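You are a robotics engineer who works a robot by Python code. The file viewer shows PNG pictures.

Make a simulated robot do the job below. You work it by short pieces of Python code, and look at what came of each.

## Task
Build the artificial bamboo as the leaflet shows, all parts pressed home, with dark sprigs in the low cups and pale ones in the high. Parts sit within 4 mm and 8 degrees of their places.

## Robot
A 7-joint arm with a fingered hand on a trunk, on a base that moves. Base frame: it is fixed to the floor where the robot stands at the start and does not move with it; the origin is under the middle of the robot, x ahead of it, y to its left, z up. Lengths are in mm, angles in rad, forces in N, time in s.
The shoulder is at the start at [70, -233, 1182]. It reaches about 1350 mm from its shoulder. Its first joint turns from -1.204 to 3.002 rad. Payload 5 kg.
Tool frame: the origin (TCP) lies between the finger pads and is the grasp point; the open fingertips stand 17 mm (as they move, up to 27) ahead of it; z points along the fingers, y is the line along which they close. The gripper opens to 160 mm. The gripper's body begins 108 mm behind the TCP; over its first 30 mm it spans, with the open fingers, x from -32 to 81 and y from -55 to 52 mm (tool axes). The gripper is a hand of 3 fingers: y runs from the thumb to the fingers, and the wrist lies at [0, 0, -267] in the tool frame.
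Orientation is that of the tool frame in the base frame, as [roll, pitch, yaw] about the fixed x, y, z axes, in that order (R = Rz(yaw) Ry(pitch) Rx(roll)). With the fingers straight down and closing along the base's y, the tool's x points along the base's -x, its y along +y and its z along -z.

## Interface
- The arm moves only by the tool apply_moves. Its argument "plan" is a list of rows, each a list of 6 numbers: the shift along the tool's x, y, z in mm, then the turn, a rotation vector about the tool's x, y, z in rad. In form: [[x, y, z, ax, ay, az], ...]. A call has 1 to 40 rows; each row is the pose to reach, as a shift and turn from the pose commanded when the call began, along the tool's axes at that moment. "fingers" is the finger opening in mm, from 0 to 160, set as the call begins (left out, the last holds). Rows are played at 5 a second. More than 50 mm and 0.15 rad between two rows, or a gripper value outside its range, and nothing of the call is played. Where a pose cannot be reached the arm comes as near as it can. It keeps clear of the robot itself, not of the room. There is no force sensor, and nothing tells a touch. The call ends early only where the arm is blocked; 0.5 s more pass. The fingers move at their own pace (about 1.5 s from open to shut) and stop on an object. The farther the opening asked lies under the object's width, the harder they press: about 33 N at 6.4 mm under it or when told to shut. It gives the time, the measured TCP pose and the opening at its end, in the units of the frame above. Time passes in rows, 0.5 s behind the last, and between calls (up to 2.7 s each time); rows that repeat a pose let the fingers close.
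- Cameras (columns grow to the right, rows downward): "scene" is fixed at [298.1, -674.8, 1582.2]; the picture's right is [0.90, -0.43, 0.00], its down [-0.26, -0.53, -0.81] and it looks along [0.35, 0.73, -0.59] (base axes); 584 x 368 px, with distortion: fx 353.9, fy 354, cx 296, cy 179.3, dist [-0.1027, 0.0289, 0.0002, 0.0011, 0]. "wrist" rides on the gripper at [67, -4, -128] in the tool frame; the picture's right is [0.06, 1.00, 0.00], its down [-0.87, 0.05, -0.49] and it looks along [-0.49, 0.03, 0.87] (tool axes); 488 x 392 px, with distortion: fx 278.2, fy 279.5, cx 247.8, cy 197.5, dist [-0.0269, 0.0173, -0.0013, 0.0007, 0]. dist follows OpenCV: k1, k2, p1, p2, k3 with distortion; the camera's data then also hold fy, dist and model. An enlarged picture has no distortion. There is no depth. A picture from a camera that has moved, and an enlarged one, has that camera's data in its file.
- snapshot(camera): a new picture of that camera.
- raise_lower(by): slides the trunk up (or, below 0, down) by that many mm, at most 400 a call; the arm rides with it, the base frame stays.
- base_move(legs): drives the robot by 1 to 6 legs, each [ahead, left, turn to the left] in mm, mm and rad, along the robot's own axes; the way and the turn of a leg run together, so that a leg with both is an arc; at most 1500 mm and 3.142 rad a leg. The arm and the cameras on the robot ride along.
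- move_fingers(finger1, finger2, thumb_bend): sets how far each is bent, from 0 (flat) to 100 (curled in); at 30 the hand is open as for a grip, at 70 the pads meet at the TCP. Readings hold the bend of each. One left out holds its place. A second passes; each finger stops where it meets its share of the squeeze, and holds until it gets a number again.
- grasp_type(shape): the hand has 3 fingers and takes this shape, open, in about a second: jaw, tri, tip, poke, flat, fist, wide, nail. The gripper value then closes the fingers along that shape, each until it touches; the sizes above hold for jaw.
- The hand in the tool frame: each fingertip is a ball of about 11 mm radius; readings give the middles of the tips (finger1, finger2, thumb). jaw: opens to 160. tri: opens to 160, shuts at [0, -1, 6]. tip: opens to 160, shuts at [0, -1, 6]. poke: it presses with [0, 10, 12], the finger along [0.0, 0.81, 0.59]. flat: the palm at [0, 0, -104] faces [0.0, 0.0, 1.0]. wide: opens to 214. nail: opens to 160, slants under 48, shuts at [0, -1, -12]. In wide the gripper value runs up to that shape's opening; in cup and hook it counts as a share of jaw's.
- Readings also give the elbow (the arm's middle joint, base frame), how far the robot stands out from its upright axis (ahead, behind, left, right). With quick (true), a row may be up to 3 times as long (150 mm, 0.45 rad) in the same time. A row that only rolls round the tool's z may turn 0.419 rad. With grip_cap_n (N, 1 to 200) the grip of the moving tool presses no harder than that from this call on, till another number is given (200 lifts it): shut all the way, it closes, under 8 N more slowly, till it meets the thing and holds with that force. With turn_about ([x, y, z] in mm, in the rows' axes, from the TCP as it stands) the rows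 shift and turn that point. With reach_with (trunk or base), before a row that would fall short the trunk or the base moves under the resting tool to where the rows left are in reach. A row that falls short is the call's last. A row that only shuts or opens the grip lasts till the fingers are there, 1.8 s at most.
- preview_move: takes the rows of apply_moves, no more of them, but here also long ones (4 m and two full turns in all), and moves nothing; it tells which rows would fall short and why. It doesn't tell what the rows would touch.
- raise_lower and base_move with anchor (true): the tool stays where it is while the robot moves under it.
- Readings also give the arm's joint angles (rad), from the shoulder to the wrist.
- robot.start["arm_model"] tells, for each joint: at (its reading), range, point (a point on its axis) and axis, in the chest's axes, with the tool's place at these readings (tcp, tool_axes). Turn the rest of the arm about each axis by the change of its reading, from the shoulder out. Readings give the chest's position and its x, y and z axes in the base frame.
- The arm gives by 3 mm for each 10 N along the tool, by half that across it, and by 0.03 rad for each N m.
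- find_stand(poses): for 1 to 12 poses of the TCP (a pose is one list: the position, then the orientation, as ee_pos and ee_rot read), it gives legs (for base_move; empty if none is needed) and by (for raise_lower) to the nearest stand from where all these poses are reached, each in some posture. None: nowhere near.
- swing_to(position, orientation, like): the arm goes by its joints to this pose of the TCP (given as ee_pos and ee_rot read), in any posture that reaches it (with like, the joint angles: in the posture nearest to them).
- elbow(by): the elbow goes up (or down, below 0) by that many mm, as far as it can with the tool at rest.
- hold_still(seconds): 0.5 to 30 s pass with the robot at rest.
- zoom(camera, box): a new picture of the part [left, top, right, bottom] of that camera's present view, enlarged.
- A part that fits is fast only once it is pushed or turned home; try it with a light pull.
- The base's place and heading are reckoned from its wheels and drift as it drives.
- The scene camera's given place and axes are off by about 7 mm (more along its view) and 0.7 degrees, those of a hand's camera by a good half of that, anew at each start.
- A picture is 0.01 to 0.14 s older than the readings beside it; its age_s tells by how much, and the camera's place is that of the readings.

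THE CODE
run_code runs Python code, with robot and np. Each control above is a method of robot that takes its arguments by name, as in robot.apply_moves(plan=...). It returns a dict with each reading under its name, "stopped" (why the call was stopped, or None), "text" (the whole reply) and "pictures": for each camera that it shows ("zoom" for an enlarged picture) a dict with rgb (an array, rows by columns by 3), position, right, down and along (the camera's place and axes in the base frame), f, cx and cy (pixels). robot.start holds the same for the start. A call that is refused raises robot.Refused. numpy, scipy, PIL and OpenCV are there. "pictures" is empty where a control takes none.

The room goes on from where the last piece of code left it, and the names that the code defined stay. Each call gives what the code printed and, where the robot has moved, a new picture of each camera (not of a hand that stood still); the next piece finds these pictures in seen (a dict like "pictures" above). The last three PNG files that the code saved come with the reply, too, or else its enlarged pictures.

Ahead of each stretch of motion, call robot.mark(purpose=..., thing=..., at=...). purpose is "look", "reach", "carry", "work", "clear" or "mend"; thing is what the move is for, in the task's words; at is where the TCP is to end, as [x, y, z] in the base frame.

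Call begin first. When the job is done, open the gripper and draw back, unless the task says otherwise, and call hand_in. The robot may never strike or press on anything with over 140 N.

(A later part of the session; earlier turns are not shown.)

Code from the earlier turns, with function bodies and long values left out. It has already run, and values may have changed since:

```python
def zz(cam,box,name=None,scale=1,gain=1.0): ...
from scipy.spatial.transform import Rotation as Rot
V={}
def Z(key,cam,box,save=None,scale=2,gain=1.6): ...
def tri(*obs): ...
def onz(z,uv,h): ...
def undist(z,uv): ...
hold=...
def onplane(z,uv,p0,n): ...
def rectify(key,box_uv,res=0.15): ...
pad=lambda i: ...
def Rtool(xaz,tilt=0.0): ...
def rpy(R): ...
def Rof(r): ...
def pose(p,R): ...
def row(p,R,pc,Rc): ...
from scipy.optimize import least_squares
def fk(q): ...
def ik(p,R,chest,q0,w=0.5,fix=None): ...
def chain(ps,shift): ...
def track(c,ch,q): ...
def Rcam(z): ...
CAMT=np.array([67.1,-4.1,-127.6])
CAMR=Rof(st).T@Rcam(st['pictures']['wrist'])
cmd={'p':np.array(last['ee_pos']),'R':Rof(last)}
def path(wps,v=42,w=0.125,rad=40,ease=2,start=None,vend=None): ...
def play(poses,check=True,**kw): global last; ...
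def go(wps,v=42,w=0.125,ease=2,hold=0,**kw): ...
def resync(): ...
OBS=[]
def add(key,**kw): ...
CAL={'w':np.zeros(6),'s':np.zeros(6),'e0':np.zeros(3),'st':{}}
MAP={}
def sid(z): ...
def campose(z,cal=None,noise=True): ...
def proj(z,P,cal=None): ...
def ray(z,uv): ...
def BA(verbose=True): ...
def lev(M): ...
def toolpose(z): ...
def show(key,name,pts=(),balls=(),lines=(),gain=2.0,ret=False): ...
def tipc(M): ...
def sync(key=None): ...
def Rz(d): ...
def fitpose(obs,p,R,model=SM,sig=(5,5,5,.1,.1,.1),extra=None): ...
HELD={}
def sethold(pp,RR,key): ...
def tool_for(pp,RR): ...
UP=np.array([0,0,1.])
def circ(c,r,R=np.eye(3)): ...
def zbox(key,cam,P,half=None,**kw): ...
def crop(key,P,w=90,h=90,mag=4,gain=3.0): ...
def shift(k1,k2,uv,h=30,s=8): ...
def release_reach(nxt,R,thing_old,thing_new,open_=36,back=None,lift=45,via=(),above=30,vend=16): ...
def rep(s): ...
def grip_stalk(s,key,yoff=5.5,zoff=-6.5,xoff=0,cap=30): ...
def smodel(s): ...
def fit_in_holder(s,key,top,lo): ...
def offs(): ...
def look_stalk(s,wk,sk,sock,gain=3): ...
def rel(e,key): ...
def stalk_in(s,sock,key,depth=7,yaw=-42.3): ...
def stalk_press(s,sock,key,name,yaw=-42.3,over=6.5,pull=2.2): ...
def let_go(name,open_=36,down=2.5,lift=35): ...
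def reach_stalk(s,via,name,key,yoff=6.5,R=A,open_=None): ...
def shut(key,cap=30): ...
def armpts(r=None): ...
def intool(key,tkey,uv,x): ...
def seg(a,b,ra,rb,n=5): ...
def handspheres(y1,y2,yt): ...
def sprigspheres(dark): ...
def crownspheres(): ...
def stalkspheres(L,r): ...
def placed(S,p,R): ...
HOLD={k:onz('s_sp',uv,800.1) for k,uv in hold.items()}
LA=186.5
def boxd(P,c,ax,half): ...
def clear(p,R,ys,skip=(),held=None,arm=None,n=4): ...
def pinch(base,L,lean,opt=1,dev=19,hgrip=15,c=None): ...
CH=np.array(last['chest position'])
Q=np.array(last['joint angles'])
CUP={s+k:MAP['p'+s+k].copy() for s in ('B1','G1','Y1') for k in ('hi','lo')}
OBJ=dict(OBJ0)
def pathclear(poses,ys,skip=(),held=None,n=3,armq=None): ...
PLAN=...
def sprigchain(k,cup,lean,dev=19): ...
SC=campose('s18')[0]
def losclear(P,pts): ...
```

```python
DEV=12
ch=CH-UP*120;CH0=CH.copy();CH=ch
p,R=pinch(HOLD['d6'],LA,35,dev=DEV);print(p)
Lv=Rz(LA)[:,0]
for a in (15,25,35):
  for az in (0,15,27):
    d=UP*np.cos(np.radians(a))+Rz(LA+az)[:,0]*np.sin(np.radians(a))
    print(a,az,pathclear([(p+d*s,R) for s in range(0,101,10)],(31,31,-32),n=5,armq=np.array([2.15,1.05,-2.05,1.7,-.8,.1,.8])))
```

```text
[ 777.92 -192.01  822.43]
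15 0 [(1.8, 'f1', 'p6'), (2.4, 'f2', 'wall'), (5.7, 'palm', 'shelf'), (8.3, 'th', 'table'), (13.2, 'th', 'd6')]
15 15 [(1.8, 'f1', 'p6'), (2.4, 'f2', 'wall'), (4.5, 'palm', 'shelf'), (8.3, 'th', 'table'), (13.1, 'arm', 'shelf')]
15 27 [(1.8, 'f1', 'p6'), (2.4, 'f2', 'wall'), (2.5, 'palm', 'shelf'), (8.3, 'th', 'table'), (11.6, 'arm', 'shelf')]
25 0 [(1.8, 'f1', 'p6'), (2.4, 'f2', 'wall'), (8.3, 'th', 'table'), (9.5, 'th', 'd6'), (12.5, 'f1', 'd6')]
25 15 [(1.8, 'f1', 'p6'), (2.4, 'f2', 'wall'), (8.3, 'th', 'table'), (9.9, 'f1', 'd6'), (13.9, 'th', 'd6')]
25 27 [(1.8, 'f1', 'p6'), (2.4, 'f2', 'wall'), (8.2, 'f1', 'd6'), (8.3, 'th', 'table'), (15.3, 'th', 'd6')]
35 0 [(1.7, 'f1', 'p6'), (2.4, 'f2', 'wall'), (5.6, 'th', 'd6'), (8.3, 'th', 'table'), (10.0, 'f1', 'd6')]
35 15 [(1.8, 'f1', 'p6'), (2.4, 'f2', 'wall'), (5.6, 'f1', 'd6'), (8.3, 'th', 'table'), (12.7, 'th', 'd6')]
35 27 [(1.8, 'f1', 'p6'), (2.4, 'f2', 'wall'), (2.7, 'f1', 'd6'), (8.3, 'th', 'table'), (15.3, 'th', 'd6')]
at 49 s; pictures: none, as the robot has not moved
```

```python
p,R=pinch(HOLD['d6'],LA,35,dev=DEV)
dA=UP*np.cos(np.radians(25))+Rz(LA+10)[:,0]*np.sin(np.radians(25))
robot.mark(purpose='reach',thing='dark sprig',at=list(p))
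r=robot.raise_lower(by=-120,anchor=True);last=r;print(r['text'])
print(np.array(r['ee_pos'])-cmd['p'])
CH=np.array(r['chest position'])
mid=pinch([0,0,0],LA-8,22,dev=DEV)[1]
wps=[(np.array([560,60,1005.]),Rot.from_matrix([cmd['R'],mid]).mean().as_matrix()),(np.array([620,-130,950.]),mid),(p+dA*100+[-15,0,0],R),(p+dA*40,R,25)]
ps=path(wps);print(len(ps),pathclear(ps,(23,23,-24),n=6,armq=np.array(r['joint angles'])))
```

```text
t: 51.4
ee_pos: [564.0, 149.1, 988.5]
ee_rot: [2.991, 0.074, 2.336]
finger_gap: 37.0
shape: tip
bend: [61.0, 61.0, 61.0]
fingertips: [[15.0, 29.1, 5.7], [-15.5, 29.1, 6.1], [0.0, -29.9, 5.3]]
joint angles: [2.37, 0.6, -1.974, 2.087, -1.239, 0.443, 2.267]
elbow: [314.7, -252.4, 1397.8]
trunk travel left (down, up): [-452.0, 488.0]
robot x, y, heading: [-104.4, 269.3, -0.004]
stands out: [732.0, 280.0, 280.0, 619.0]
chest position: [-98.3, 267.4, 1061.7]
chest axes: [[1.0, -0.0023, -0.0039], [0.0023, 1.0, 0.0035], [0.0038, -0.0035, 1.0]]
[0.64 1.02 2.29]
16 [(4.3, 'f1', 'd6'), (6.5, 'th', 'd6'), (12.9, 'f1', 'Y1'), (19.0, 'f2', 'Y1'), (19.3, 'f2', 'wall'), (20.2, 'f1', 'p6')]
at 51 s; pictures: scene, wrist
```

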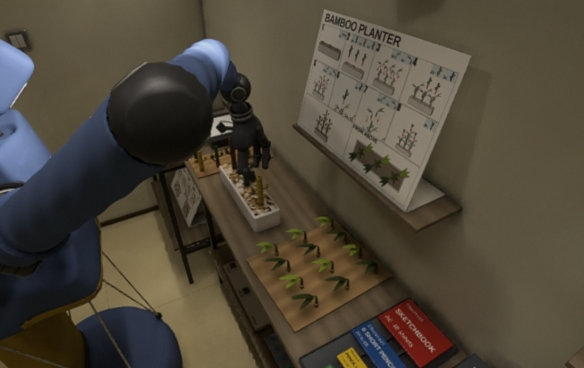

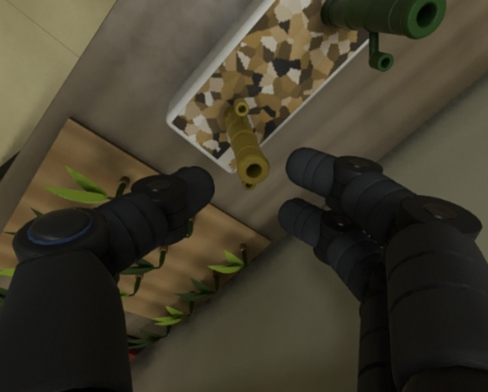

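```python
OFF=np.array([0,0.6,1.6])
r=play([(a-OFF,b) for a,b in path([(x[0],)+tuple(x[1:]) for x in wps],start=(cmd['p']+OFF,cmd['R']))],fingers=24)
ap,_=armpts();Z('w20','wrist',[165,95,345,240]);zbox('s20','scene',HOLD['d6']+[-20,0,30])
tp,tR=toolpose('w20');print(tp-cmd['p'],clear(tp,tR,(23,23,-24),arm=ap,n=5))
def spm(dark):
    k=1.0 if dark else 0.0
    return {'h':np.zeros(3),'t':np.array([1.1,0,27.3]),'b':np.array([9.6,0,37.2]),'l':np.array([59.3+6.3*k,17.6+1.9*k,46.2+1.2*k]),'r':np.array([59.3+6.3*k,-17.6-1.9*k,46.2+1.2*k]),'m':np.array([62+6*k,0,63+3*k]),'peg':np.array([0,0,-8.])}
def tipsof(key):
    tp,tR=toolpose(key);return [(tp+tR@np.array(t),10) for t in last['fingertips']]
P=[HOLD['d6']+Rz(LA)@v for n,v in spm(1).items() if n!='peg']
wl=[np.array([[797-.056*y,y,785] for y in (-260,-120)])]
show('w20','a.png',pts=P,lines=wl,gain=3);show('s20','b.png',pts=P,balls=tipsof('w20'),lines=wl,gain=3)
```

```text
t 55.0 n 16 ee [761.2, -197.7, 858.9] err [-0.5 -0.3  1.8] [ 0.03 -0.42 -0.05] gap 22.8 tips [[14.9, 22.5, 5.8], [-14.9, 22.5, 6.3], [-0.1, -24.1, 5.1]] q [ 2.15  1.17 -2.15  1.76 -0.86  0.18  0.76] stop None
[1.14 0.4  1.39] [(4.6, 'f1', 'd6'), (7.4, 'th', 'd6'), (18.2, 'f2', 'wall'), (20.6, 'f1', 'p6'), (23.7, 'f2', 'd6')]
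at 55 s; pictures: scene, wrist, a.png, b.png
```

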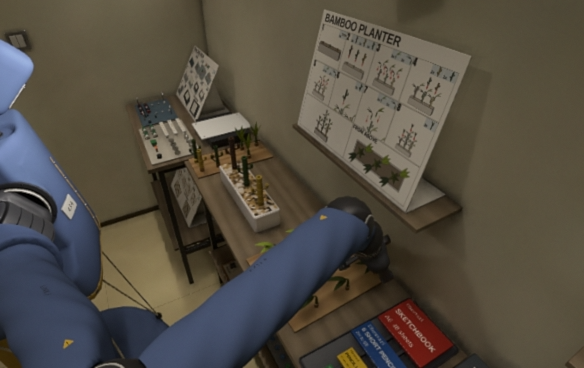

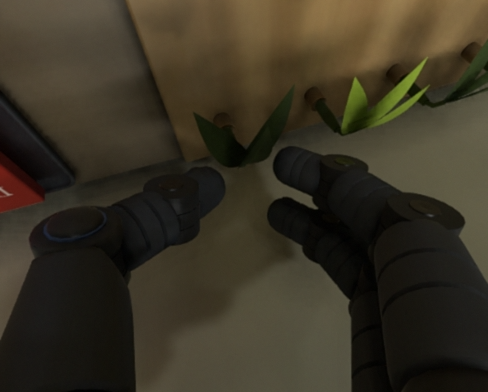

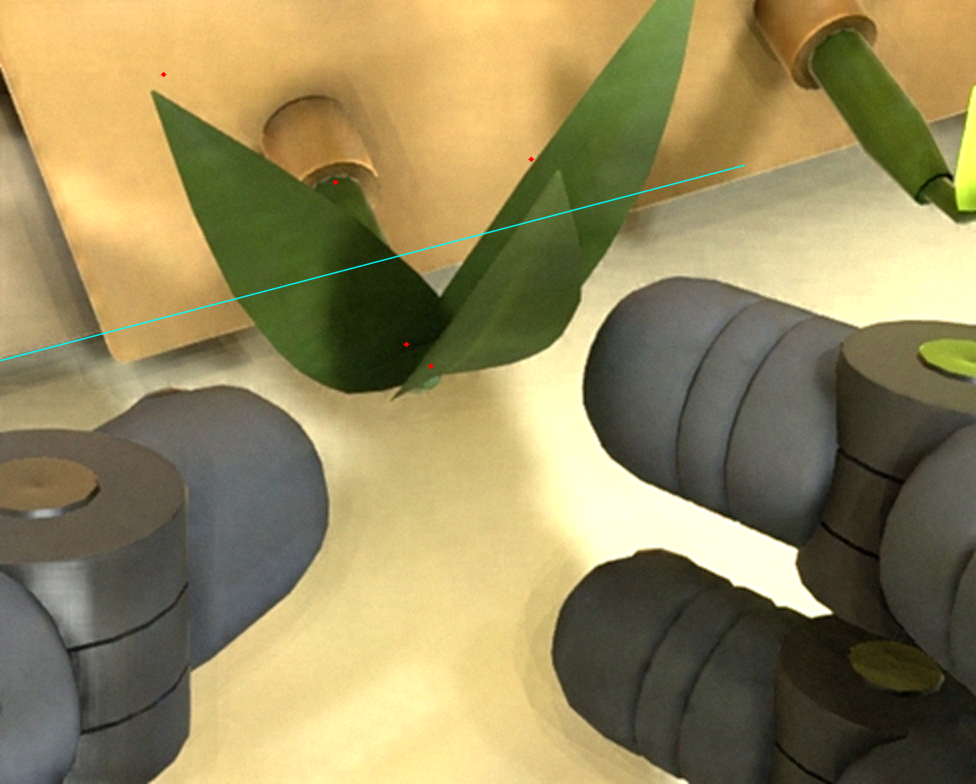

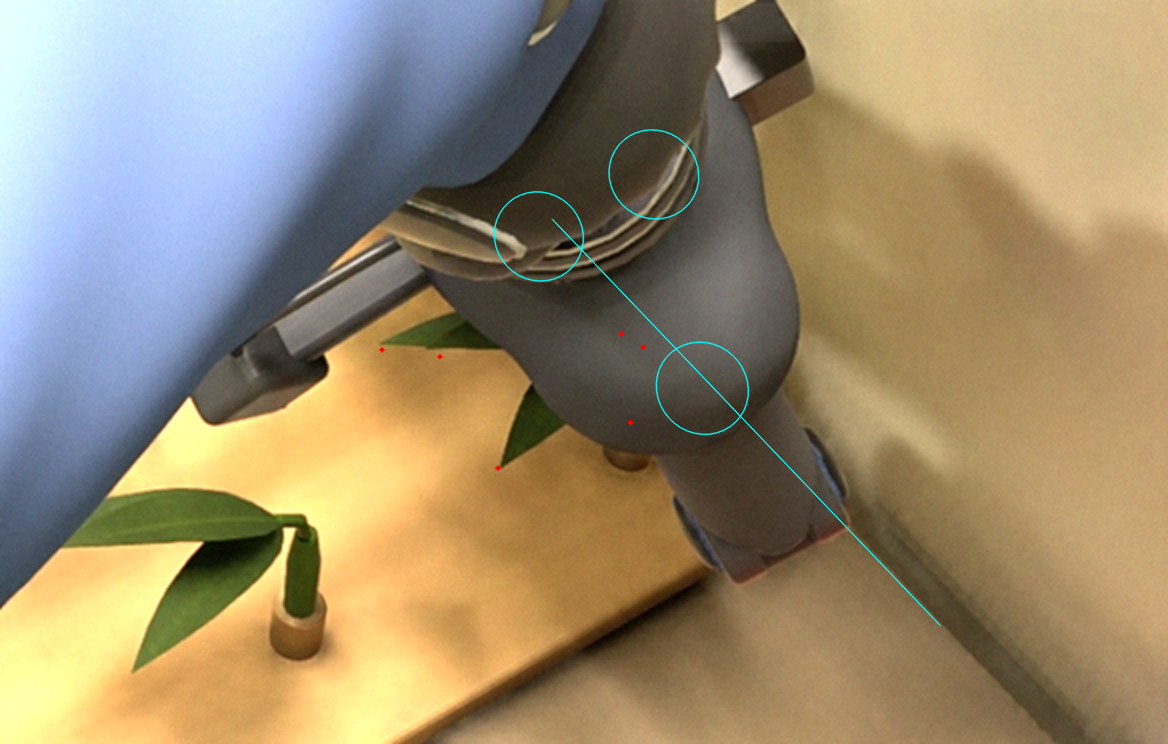

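```python
Z('w20b','wrist',[270,35,488,160],'a.png',2,3);Z('w20c','wrist',[180,80,305,180],'b.png',2,3.5)
Z('s20p','scene',[205,125,302,200],'c.png',2,2.5)
```

```text
at 55 s; pictures: a.png, b.png, c.png
```

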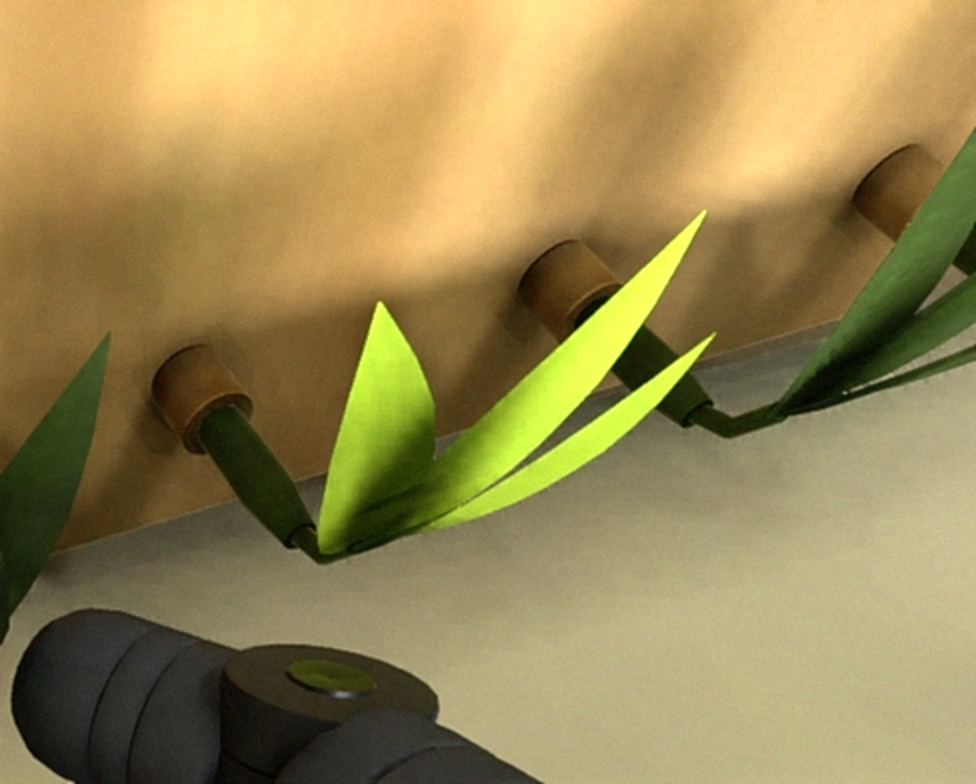

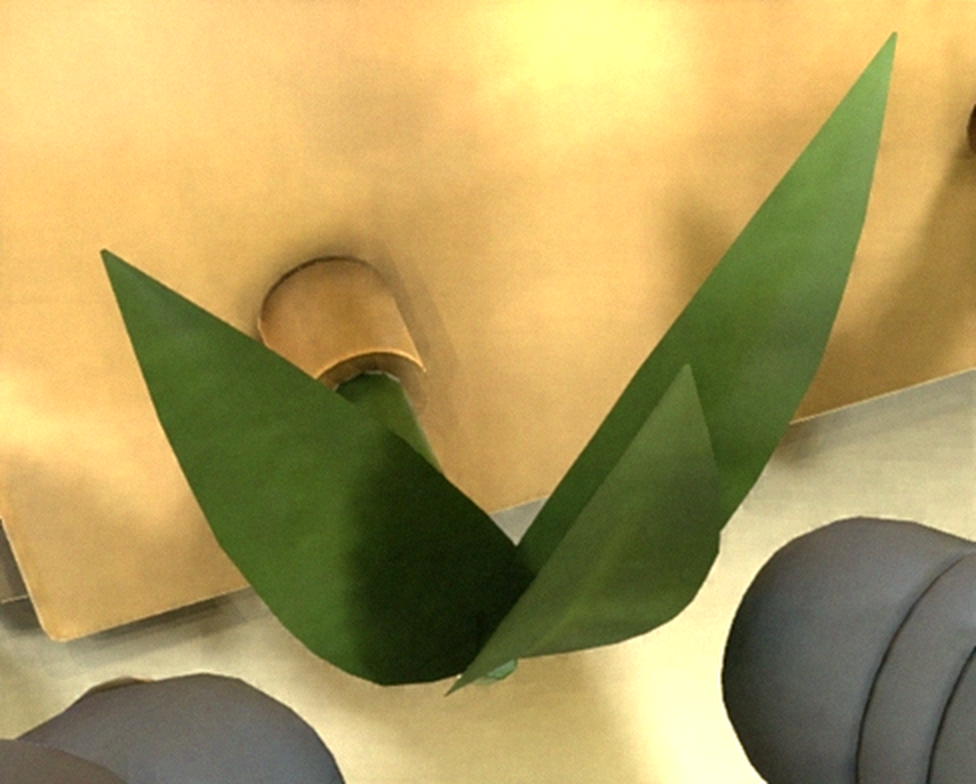

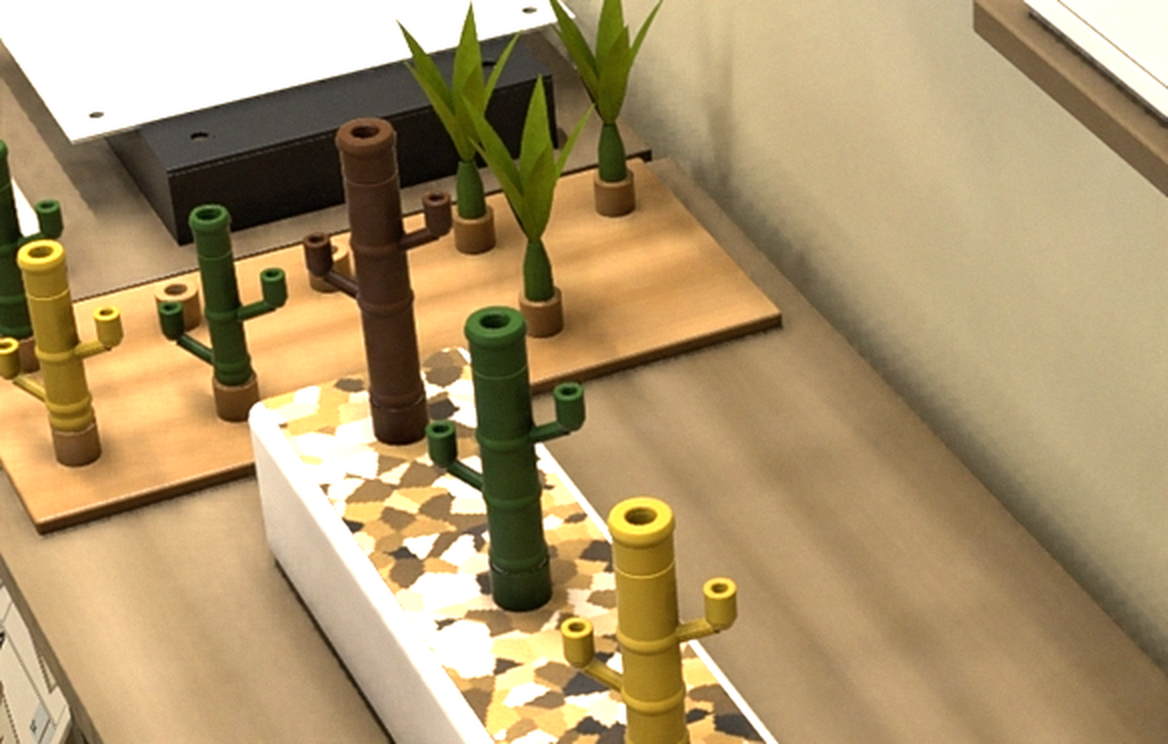

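```python
add('w20b',p6h=(221,421),p6t=(302,537),p6r=(380,301),p6l=(706,209),p6m=(716,332),d3t=(700,413))
add('w20c',d6h=(373,394),d6r=(103,249),d6l=(895,32),d6m=(688,364))
add('s20',d6r=(501,467),d6l=(381,346),d6m=(426,349));add('s_sp2',p6h=(1012,584));add('s_sp',d6h=(893,368))
add('s20p',pB1top=(366,131),pB1lo=(317,240),pB1hi=(436,199),pG1top=(495,321),pG1lo=(441,428),pG1hi=(568,390),pY1top=(641,515),pY1lo=(577,627),pY1hi=(720,587))
sd=BA()
for n in ('d6h','d6l','d6r','d6m','p6h','p6t','p6b','p6l','p6r','p6m','d3h','d3t','d3b','d3l','d3r','d3m'): print(n,MAP[n],Rz(-LA)@(MAP[n]-MAP[n[:2]+'h']),sd[n])
IDX={'p1':(0,0),'p2':(1,0),'p3':(2,0),'d1':(0,1),'d2':(1,1),'d3':(2,1),'p4':(0,2),'p5':(1,2),'p6':(2,2),'d4':(0,3),'d5':(1,3),'d6':(2,3)}
HOBS=[('s_sp',k,uv,2) for k,uv in hold.items()]+[('s_sp1','p1',(395,251),1.5),('s_sp1','p2',(719,103),1.5),('s_sp1','d1',(530,428),1.5),('s_sp1','d2',(863,265),1.5),('s_sp1','p4',(679,622),1.5),('s_sp1','p5',(1022,443),1.5),('s20','d5',(298,608),1.5)]
def gridfit():
    ob=HOBS+[(k,n[:2],uv,1.5) for k,n,uv in OBS if n[:2] in IDX and n[2:]=='h']
    def G(x,k): i,j=IDX[k];return x[:3]+Rz(x[3])@np.array([i*x[4],-j*x[5],0])
    s=least_squares(lambda x:np.concatenate([(proj(key,G(x,k))-uv)/w for key,k,uv,w in ob]),[553.8,-9.3,800.1,6.5,100,68],loss='soft_l1')
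    print(s.x,np.sqrt((s.fun**2).mean()),np.abs(s.fun).max())
    for k in IDX: HOLD[k]=G(s.x,k)
gridfit();print(HOLD['d6'])
for s in ('B1','G1','Y1'): rep('p'+s)
```

```text
w [-1.68 -3.3  -2.11] [-0.18  0.66 -0.11] sd [0.55 0.81 0.88] [0.06 0.07 0.06]
s [-6.68  3.98  7.52] [ 0.05  0.21 -0.09] e0 [-2.77  8.06] -0.302067415233545
rms {'s_st': 0.8, 's_pl': 0.5, 'w0a': 0.8, 'w0b': 0.8, 'w0c': 0.4, 'w1a': 0.8, 'w1b': 0.7, 'w2a': 0.8, 'w2b': 0.5, 'w2c': 0.4, 's2b': 0.9, 'w4b': 0.3, 'w4': 0.8, 'w9': 1.1, 's9': 0.7, 'w8': 0.1, 'w10': 0.3, 'w10c': 0.6, 'w10d': 0.3, 'w13': 0.2, 's13': 0.5, 'w13c': 0.7, 'w14': 0.9, 'w14d': 0.3, 'w19': 0.2, 's18': 0.8, 'w13b': 0.8, 'w19b': 1.1, 's_sp2': 0.6, 'w20b': 0.5, 'w20c': 0.2, 's20': 0.8, 's_sp': 1.5, 's20p': 0.7}
st [[0.0, -0.2, 0.2], [-0.0, 0.0, 0.2], [-0.4, 0.2, -0.1], [-0.4, 0.3, -0.3], [0.9, 0.0, 0.3], [-0.1, 0.2, -0.2], [0.2, 0.1, 0.1], [0.4, 0.1, -0.1], [-0.6, -0.3, -0.1], [0.4, -0.1, -0.4], [-0.2, -0.4, 0.1], [-0.1, -0.3, 0.2], [0.1, 0.2, 0.0], [-0.1, 0.0, 0.0]]
d6h [ 774.18 -190.13  800.78] [0. 0. 0.] [1.49 0.81 1.67]
d6l [ 706.27 -178.25  848.59] [ 66.13 -19.49  47.81] [1.36 1.17 1.74]
d6r [ 710.92 -218.35  848.09] [66.05 20.88 47.31] [0.87 0.69 1.22]
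d6m [ 701.59 -198.95  871.22] [73.12  0.55 70.43] [1.01 0.79 1.24]
p6h [ 767.33 -123.15  800.86] [0. 0. 0.] [1.36 1.29 1.72]
p6t [ 766.44 -123.47  827.36] [ 0.92  0.22 26.5 ] [0.68 0.74 1.07]
p6b [ 758.34 -124.84  837.21] [ 9.12  0.67 36.35] [0.69 0.76 1.09]
p6l [ 706.05 -111.92  846.78] [ 59.61 -18.09  45.92] [0.62 0.76 1.05]
p6r [ 710.39 -147.51  846.34] [59.33 17.76 45.48] [0.67 0.76 1.08]
p6m [ 701.77 -130.78  867.35] [66.    0.16 66.49] [0.63 0.77 1.04]
d3h [760.29 -55.26 799.77] [0. 0. 0.] [0.69 0.74 1.12]
d3t [759.25 -55.67 827.2 ] [ 1.08  0.29 27.43] [0.62 0.74 1.06]
d3b [750.66 -56.58 837.17] [ 9.72  0.22 37.4 ] [0.66 0.73 1.07]
d3l [693.07 -43.35 847.05] [ 65.44 -19.44  47.28] [1.11 1.45 1.58]
d3r [696.92 -82.73 848.05] [66.08 20.12 48.28] [0.65 0.72 1.06]
d3m [692.28 -68.92 866.29] [69.12  5.87 66.52] [1.15 1.61 1.57]
[553.69  -8.93 800.17   6.13 100.24  67.91] 0.7463478918310201 1.6686590615418406
[ 774.78 -190.1   800.17]
pB1 [558.58 383.04 979.91] [576.87 367.49 956.9 ] [540.22 398.14 932.82] az -39.9
pG1 [564.78 269.   965.64] [582.79 252.69 943.2 ] [547.3  284.94 918.34] az -42.3
pY1 [570.79 153.98 960.26] [589.64 138.29 937.41] [552.79 169.48 912.5 ] az -40.2
at 55 s; pictures: none, as the robot has not moved
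```

```python
LA=186.6
def toolpose(z):
    if isinstance(z,str): z=V[z]
    p,R=np.array(z['position'],float),Rcam(z);d=CAL['st'].get(sid(z))
    if d is not None: p=p+d[:3];R=Rot.from_rotvec(d[3:]).as_matrix()@R
    R=R@CAMR.T;return p-R@CAMT,R
def spm(dark):
    k=1.0 if dark else 0.0
    return {'h':np.zeros(3),'t':np.array([1.,0,27.1]),'b':np.array([9.4,0,37.]),'l':np.array([59.5+6.6*k,-18-2.1*k,46.4+1.7*k]),'r':np.array([59.5+6.6*k,18+2.1*k,46.4+1.7*k]),'m':np.array([66+7.1*k,0,67.1+3.9*k]),'peg':np.array([-.3,0,-8.])}
def sprigspheres(dark):
    m=spm(dark);S=[seg((0,0,-10),(0,0,0),5.5,5.5,3),seg((0,0,3),(1,0,26),3.5,3,8),seg((1,0,31),m['b'],1.5,1.5,3)]
    for n in 'lrm':
        s=np.linspace(.08,1,12)[:,None];S.append(np.hstack([m['b']*(1-s)+m[n]*s+UP*3*np.sin(np.pi*s),.7+6.5*np.sin(np.pi*s**.8)]))
    return np.vstack(S)
for k in HOLD: OBJ[k]=placed(sprigspheres(k[0]=='d'),HOLD[k],Rz(LA))
pW=np.array([803,0,0.])
def grip_pose(k,lean,dev=12,hgrip=15): return pinch(HOLD[k]+Rz(LA)[:,0]*.55,LA,lean,dev=dev,hgrip=hgrip)
e=grip_pose('d6',35);a=rel(e,'w20')
ps=path([(a[0],a[1],13)],ease=1.5);print(pathclear([(p+e[0]-a[0],R) for p,R in ps],(22.5,22.5,-24),n=5))
play(ps)
def look_sprig(key,base,RR,dark,name='a.png',box=(175,85,335,255),gain=3.2,extra=()):
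    Z(key,'wrist',list(box));m=spm(dark)
    print(key,{n:proj(key,base+RR@v).round().tolist() for n,v in m.items()})
    show(key,name,pts=[base+RR@v for v in m.values()],lines=[circ(base,5.5,RR)]+list(extra),gain=gain)
look_sprig('w21',HOLD['d6'],Rz(LA),1)
tp,tR=toolpose('w21');print(tR.T@(HOLD['d6']+UP*15+Rz(LA)[:,0]*.55-tp))
```

```text
[(2.4, 'f1', 'd6'), (6.5, 'f1', 'p6'), (7.6, 'th', 'd6'), (7.9, 'f2', 'wall'), (11.2, 'th', 'table')]
t 56.4 n 5 ee [777.8, -191.3, 823.9] err [0.  0.5 2.7] [ 0.15 -0.23 -0.19] gap 22.8 tips [[14.9, 22.5, 5.8], [-14.9, 22.5, 6.3], [-0.1, -24.1, 5.1]] q [ 2.11  1.13 -2.19  1.73 -0.79  0.18  0.76] stop None
w21 {'h': [398.0, 335.0], 't': [475.0, 516.0], 'b': [507.0, 555.0], 'l': [887.0, 151.0], 'r': [225.0, 355.0], 'm': [773.0, 518.0], 'peg': [377.0, 288.0]}
[ 7.48 -2.46  3.27]
at 56 s; pictures: scene, wrist, a.png
```

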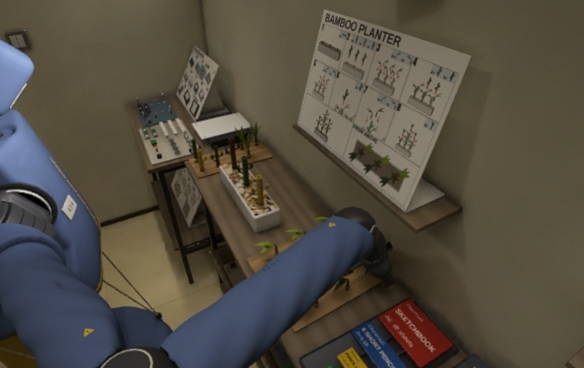

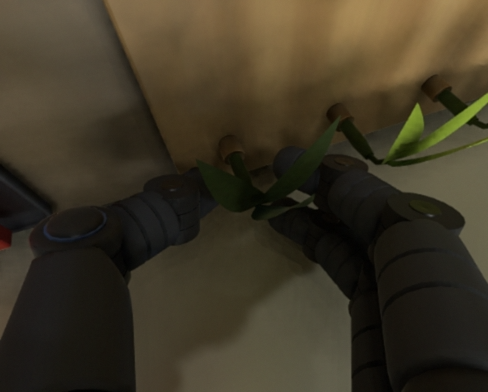

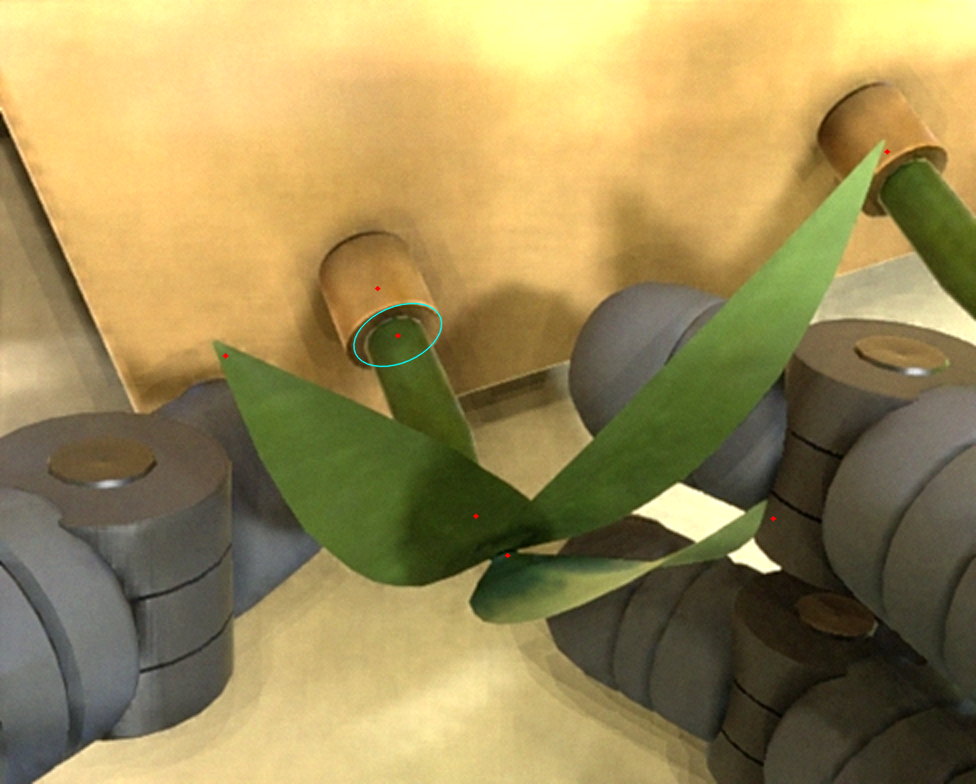

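```python
add('w21',d6h=(395,335),d6r=(213,340),d6l=(885,140),d6m=(766,499),p6h=(903,180))
sd=BA(False);gridfit()
for n in ('d6h','d6l','d6r','d6m'): print(n,MAP[n],Rz(-LA)@(MAP[n]-HOLD['d6']))
tp,tR=toolpose('w21');print(CAL['st'][sid(V['w21'])],CAL['w'])
gp=HOLD['d6']+UP*15+Rz(LA)[:,0]*.55
print(tR.T@(gp-tp),'stem dir',tR.T@UP)
print(proj('w21',gp),[proj('w21',tp+tR@np.array(t)).round() for t in last['fingertips']])
show('w21','a.png',pts=[gp],balls=tipsof('w21'),gain=3.2)
```

```text
[553.67  -8.85 800.04   6.1  100.3   67.98] 0.8104162363758834 2.658519948845575
d6h [ 773.58 -190.47  801.19] [1.23 0.03 1.15]
d6l [ 706.43 -178.    848.13] [ 66.5  -20.08  48.09]
d6r [ 711.07 -218.24  847.67] [66.52 20.43 47.63]
d6m [ 702.05 -198.64  870.56] [73.23 -0.08 70.52]
[ 0.15 -0.16  0.21  0.    0.    0.  ] [-1.71 -3.26 -2.08 -0.    0.01 -0.  ]
[ 7.68 -2.74  3.46] stem dir [-0.45  0.36 -0.82]
[436.58 428.4 ] [array([664., 375.]), array([628., 593.]), array([250., 472.])]
at 56 s; pictures: a.png
```

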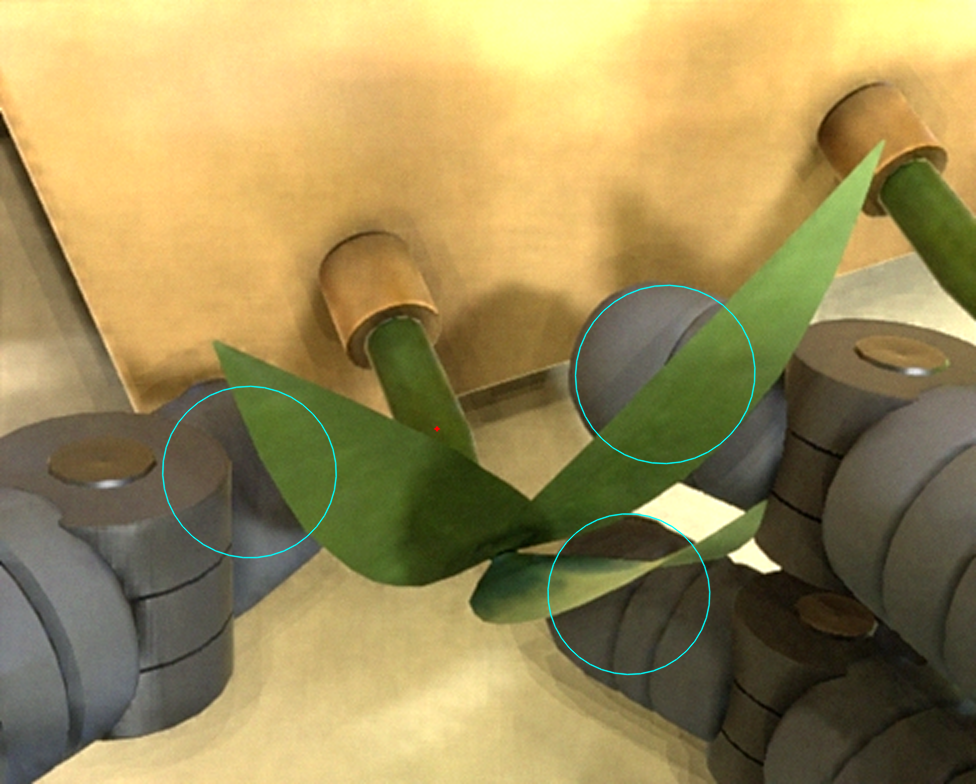

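```python
r=robot.move_fingers(finger1=80,thumb_bend=71);last=r;print(r['bend'],r['fingertips'],r['finger_gap'],r['ee_pos'],r['t'])
look_sprig('w22',HOLD['d6'],Rz(LA),1)
```

```text
[73.0, 64.0, 70.0] [[14.9, 6.7, 0.1], [-14.9, 22.5, 6.3], [0.2, -10.9, 5.1]] 8.4 [778.0, -191.5, 823.7] 57.5
w22 {'h': [398.0, 333.0], 't': [476.0, 514.0], 'b': [507.0, 554.0], 'l': [889.0, 149.0], 'r': [224.0, 352.0], 'm': [774.0, 516.0], 'peg': [378.0, 286.0]}
at 58 s; pictures: scene, wrist, a.png
```

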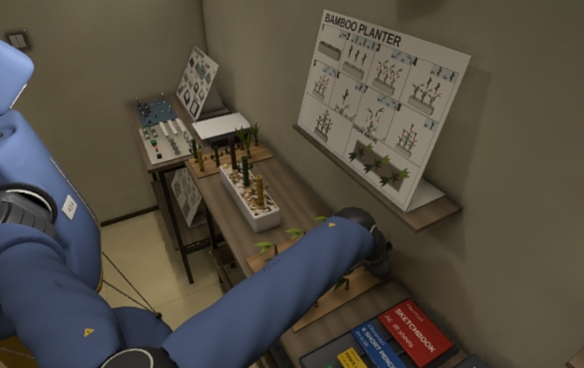

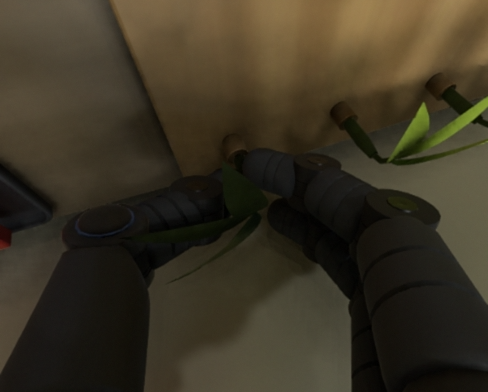

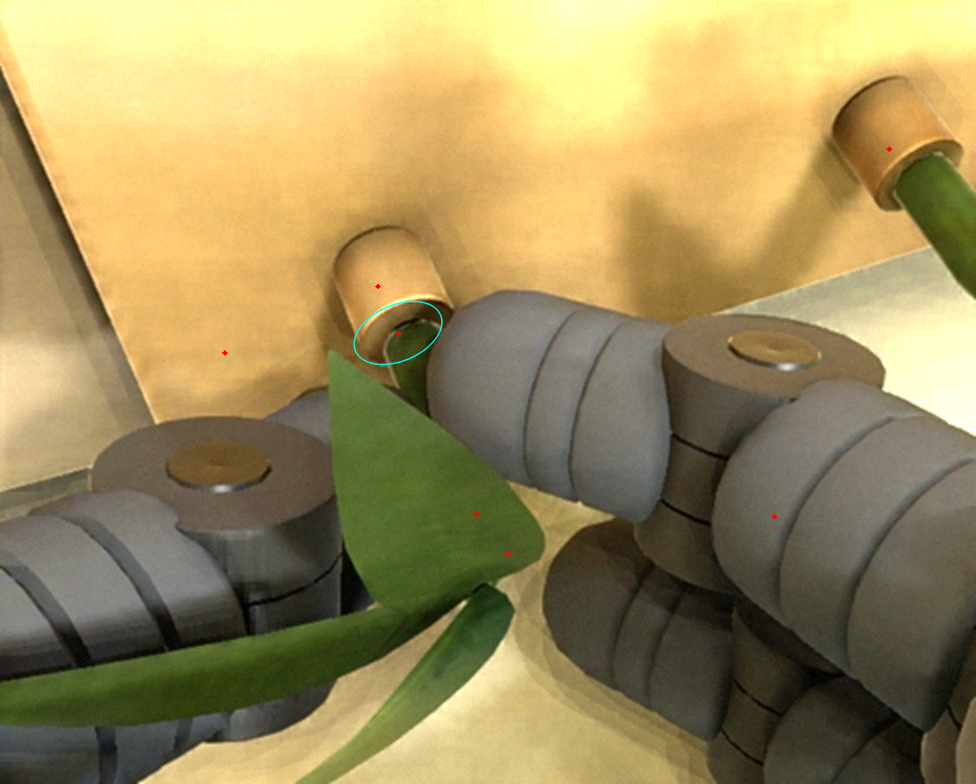

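```python
Z('w22b','wrist',[110,120,330,300],'a.png',2,3.5)
zbox('s22','scene',HOLD['d6']+[-20,0,30],save='b.png',gain=3)
print('board in scene',shift('s20','s22',(298,620),25),shift('s20','s22',(520,665),25))
Z('w22c','wrist',[0,60,220,260],'c.png',2,3.5)
```

```text
board in scene (array([-7.94, -1.96]), 0.99) None
at 58 s; pictures: a.png, b.png, c.png
```

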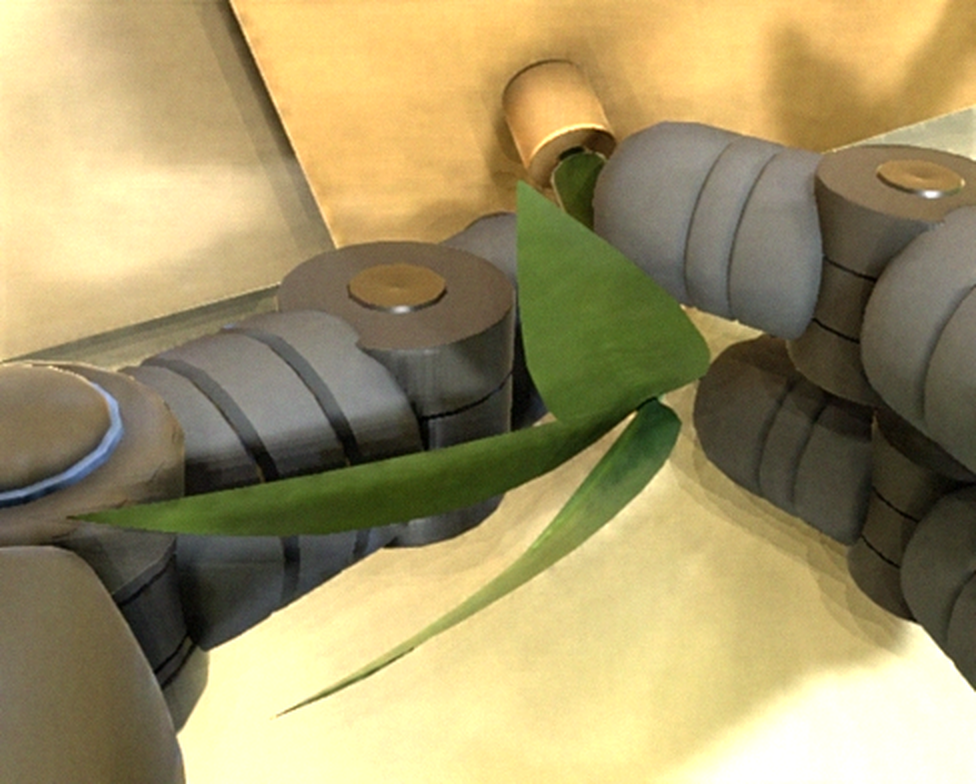

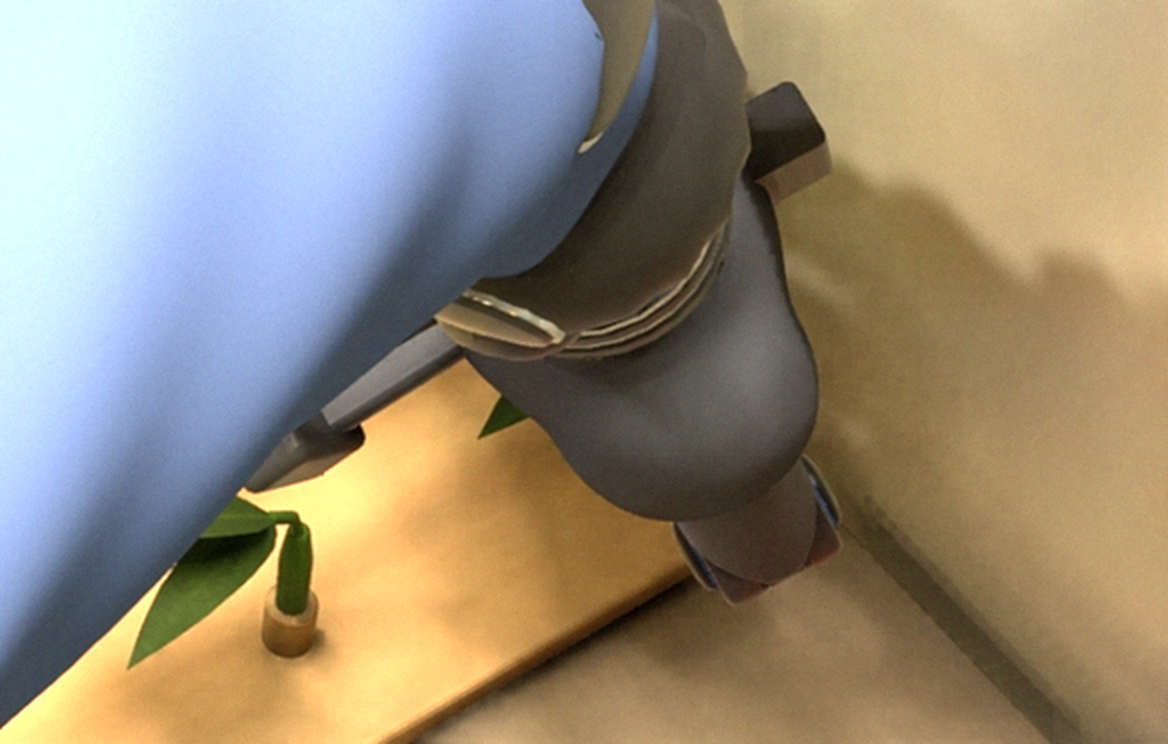

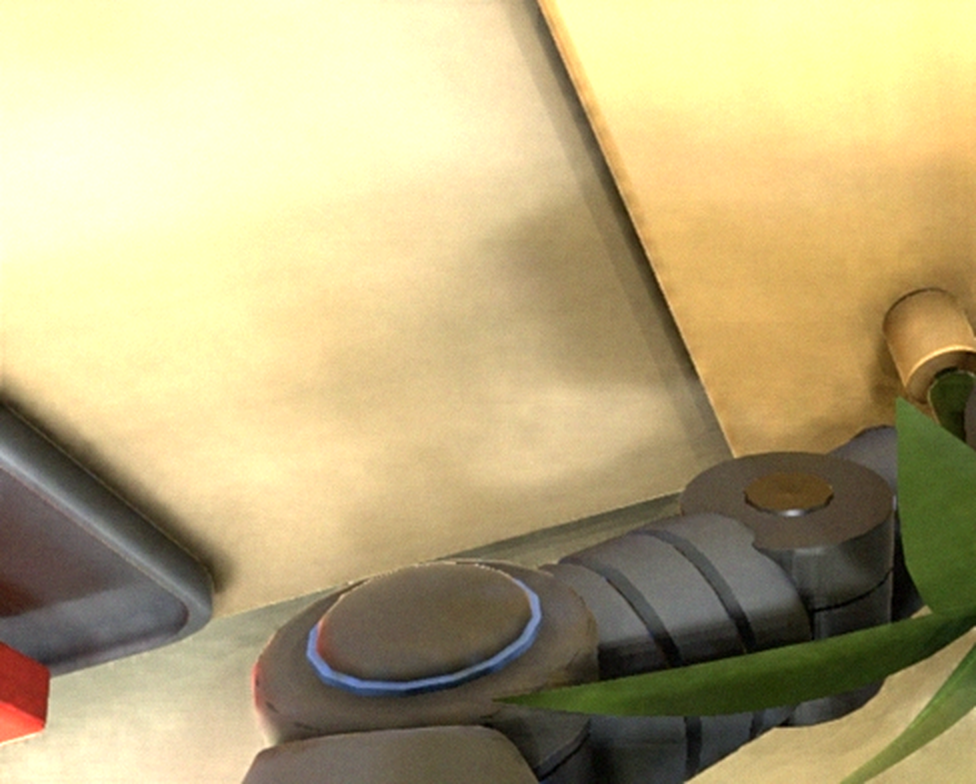

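```python
pp,RR=fitpose([('w22b','l',(518,180)),('w22b','r',(65,518),3),('w22b','m',(275,716)),('w22b','b',(648,401),3),('w22b','h',(583,174),4)],HOLD['d6'],Rz(LA+38),spm(1),sig=(4,4,4,.3,.3,.5))
sethold(pp,RR,'w22b');print(pp-HOLD['d6'],HELD)
tp,tR=toolpose('w22b');g=pp+RR[:,2]*15;print('grip pt in tool',tR.T@(g-tp),'pinch line . stem',(np.array(last['fingertips'][0])-np.array(last['fingertips'][2]))@HELD['R'])
for cup in ('B1lo','G1lo','Y1lo'):
    p,R=tool_for(CUP[cup],Rz(138))
    print(cup,'lean',np.degrees(np.arccos(-R[2,2])).round(),'dir',np.degrees(np.arctan2(-R[1,2],-R[0,2])).round(),[clear(p,R,(6.7,y2,-11),n=3) for y2 in (45,70)])
    for q7 in (2.9,-2.8):
        q,e,pts=ik(p,R,CH,np.array([2.3,0.1,-1.9,2,-1.4,.1,q7]),w=1);print('   ',q,round(e,1))
```

```text
fit [ 774.76 -188.44  802.24] tilt [0.27 1.26] yaw -142.9 sd [0.28 0.27 0.27] [0.17 0.24 0.22] res [ 0.4 -0.2  1.4  0.3 -0.6  0.   0.2  0.3 -1.7 -0.5]
[-0.04  1.87  2.2 ] {'p': array([13.26, -5.29, 14.62]), 'R': array([[ 0.59, -0.67, -0.45],
       [-0.56, -0.74,  0.38],
       [-0.59,  0.03, -0.81]])}
grip pt in tool [6.55 0.4  2.47] pinch line . stem [  1.79 -23.03   4.16]
B1lo lean 36.0 dir 136.0 [[(2.4, 'f1', 'B1'), (3.9, 'f2', 'B1'), (5.0, 'th', 'B1')], [(2.4, 'f1', 'B1'), (5.0, 'th', 'B1'), (27.4, 'f2', 'B1')]]
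    [ 2.39 -0.2  -2.01  1.73 -1.47  0.48  3.  ] 64.5
    [ 2.38 -0.17 -1.95  1.87 -1.47  0.36 -2.99] 0.0
G1lo lean 36.0 dir 136.0 [[(2.6, 'f1', 'G1'), (3.6, 'th', 'G1'), (5.0, 'f2', 'G1')], [(2.6, 'f1', 'G1'), (3.6, 'th', 'G1'), (28.4, 'f2', 'G1')]]
    [ 2.35  0.04 -2.01  1.94 -1.47  0.34  3.  ] 67.7
    [ 2.35  0.02 -1.99  2.06 -1.47  0.25 -2.97] 0.0
Y1lo lean 36.0 dir 136.0 [[(1.9, 'f1', 'Y1'), (3.8, 'th', 'Y1'), (4.3, 'f2', 'Y1')], [(1.9, 'f1', 'Y1'), (3.8, 'th', 'Y1'), (27.6, 'f2', 'Y1')]]
    [ 2.34  0.28 -2.04  2.12 -1.47  0.2   3.  ] 54.8
    [ 2.48  0.14 -2.2   2.22 -1.27  0.19 -3.  ] 0.0
at 58 s; pictures: none, as the robot has not moved
```

```python
ROLL=30.5;UAX=np.array([14.7,17.6,-4.5]);UAX/=np.linalg.norm(UAX);CPT=np.array([7.3,-1.2,3.2])
def pinch2(base,L,lean,dev,hgrip=15,c=None):
    """pinch line level, pointing to azimuth L-dev-50; the wrist leans about that line"""
    w=np.cross([0,0,-1.],UAX);w/=np.linalg.norm(w);w*=np.sign(w[0]);up=np.cross(UAX,w);up*=-np.sign(up[2])
    a=np.radians(lean);s=up*np.cos(a)-w*np.sin(a);w2=w*np.cos(a)+up*np.sin(a)
    T=np.column_stack([UAX,w2,s]);W=Rz(L-dev-50.1)
    R=W@T.T;assert np.linalg.det(R)>0
    return np.array(base)+UP*hgrip-R@(CPT if c is None else c),R
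def handspheres(y1,y2,yt):
    H={}
    for nm,x,y in (('f1',15,y1),('f2',-15,y2)):
        zz_=5.5-max(0,11-y)*1.1
        t=(x,y,zz_);d=(x,max(y,8)+19-max(0,y-35)*.2,-13.5);m=(x,52+.35*y,-55);b=(x,35,-104)
        H[nm]=np.vstack([seg(t,d,10.5,12.5),seg(d,m,12.5,15,6),seg(m,b,15,17)])
    t=(0,yt,4.5);d=(0,yt-11,-19);m=(0,-60+.4*yt,-61)
    H['th']=np.vstack([seg(t,d,11,14),seg(d,m,14,21,6),seg(m,(0,-35,-115),20,20)])
    H['palm']=np.vstack([seg((0,-22,-137),(0,22,-137),36,36,3),seg((0,0,-165),(0,0,-267),36,42,6)])
    H['cam']=seg((35,-4,-138),(68,-4,-135),12,20,3)
    return H
def leaninfo(R): return round(np.degrees(np.arccos(-R[2,2]))),round(np.degrees(np.arctan2(-R[1,2],-R[0,2]))%360)
for dev in (25,18,10):
  for lean in (32,38):
    p,R=pinch2(HOLD['d6'],LA,lean,dev-ROLL);q,e,pts=ik(p,R,CH,np.array(last['joint angles']),w=2)
    print(dev,lean,leaninfo(R),'pick',clear(p,R,(21,21,-22),arm=pts,n=4),[c for c in clear(p,R,(21,21,-22),arm=pts,n=70) if c[2]=='shelf'][:1])
    for cup in ('B1lo','G1lo','Y1lo'):
        p,R=pinch2(CUP[cup],138,lean,dev);q,e,pts=ik(p,R,CH,np.array([2.3,0.1,-1.9,2,-1.4,.1,2.8]),w=1)
        print('     ',cup,q[4:],round(e),clear(p,R,(6.7,45,-11),n=3) if cup=='Y1lo' else '')
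```

```text
25 32 (34, 212) pick [(-0.2, 'f1', 'p6'), (8.1, 'th', 'd6'), (9.5, 'f1', 'd6'), (11.5, 'f2', 'wall')] [(26.5, 'arm', 'shelf')]
      B1lo [-1.47  0.39  3.  ] 0 
      G1lo [-1.47  0.29  3.  ] 1 
      Y1lo [-1.47  0.19  2.96] 0 [(4.4, 'th', 'Y1'), (4.9, 'f1', 'Y1'), (12.7, 'f2', 'Y1')]
25 38 (39, 214) pick [(2.0, 'f1', 'p6'), (7.8, 'f1', 'd6'), (8.0, 'th', 'd6'), (12.6, 'f2', 'wall')] [(51.1, 'arm', 'shelf')]
      B1lo [-1.47  0.38  3.  ] 13 
      G1lo [-1.47  0.27  3.  ] 19 
      Y1lo [-1.47  0.15  3.  ] 10 [(4.5, 'th', 'Y1'), (4.8, 'f1', 'Y1'), (11.4, 'f2', 'Y1')]
18 32 (34, 219) pick [(2.4, 'f1', 'p6'), (6.1, 'f1', 'd6'), (8.1, 'th', 'd6'), (13.7, 'th', 'table')] [(18.5, 'arm', 'shelf')]
      B1lo [-1.47  0.32  2.93] 0 
      G1lo [-1.47  0.22  2.93] 0 
      Y1lo [-1.47  0.13  2.87] 0 [(3.0, 'th', 'Y1'), (4.9, 'f1', 'Y1'), (15.4, 'f2', 'Y1')]
18 38 (39, 221) pick [(2.9, 'f1', 'd6'), (4.9, 'f1', 'p6'), (8.0, 'th', 'd6'), (12.9, 'th', 'table')] [(41.5, 'arm', 'shelf')]
      B1lo [-1.47  0.27  3.  ] 0 
      G1lo [-1.47  0.17  3.  ] 4 
      Y1lo [-1.47  0.06  2.97] 0 [(3.0, 'th', 'Y1'), (4.8, 'f1', 'Y1'), (14.2, 'f2', 'Y1')]
10 32 (34, 227) pick [(0.1, 'f1', 'd6'), (6.3, 'f1', 'p6'), (7.2, 'arm', 'shelf'), (8.2, 'th', 'd6')] [(7.2, 'arm', 'shelf')]
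      B1lo [-1.47  0.23  2.84] 0 
      G1lo [-1.45  0.15  2.84] 0 
      Y1lo [-1.44  0.06  2.76] 0 [(1.3, 'th', 'Y1'), (4.8, 'f1', 'Y1'), (18.6, 'f2', 'Y1')]
10 38 (39, 229) pick [(-3.2, 'f1', 'd6'), (8.1, 'th', 'd6'), (9.3, 'f1', 'p6'), (12.3, 'th', 'wall')] [(28.4, 'arm', 'shelf')]
      B1lo [-1.47  0.17  2.92] 0 
      G1lo [-1.47  0.07  2.93] 0 
      Y1lo [-1.46 -0.02  2.87] 0 [(1.4, 'th', 'Y1'), (4.8, 'f1', 'Y1'), (17.4, 'f2', 'Y1')]
at 58 s; pictures: none, as the robot has not moved
```

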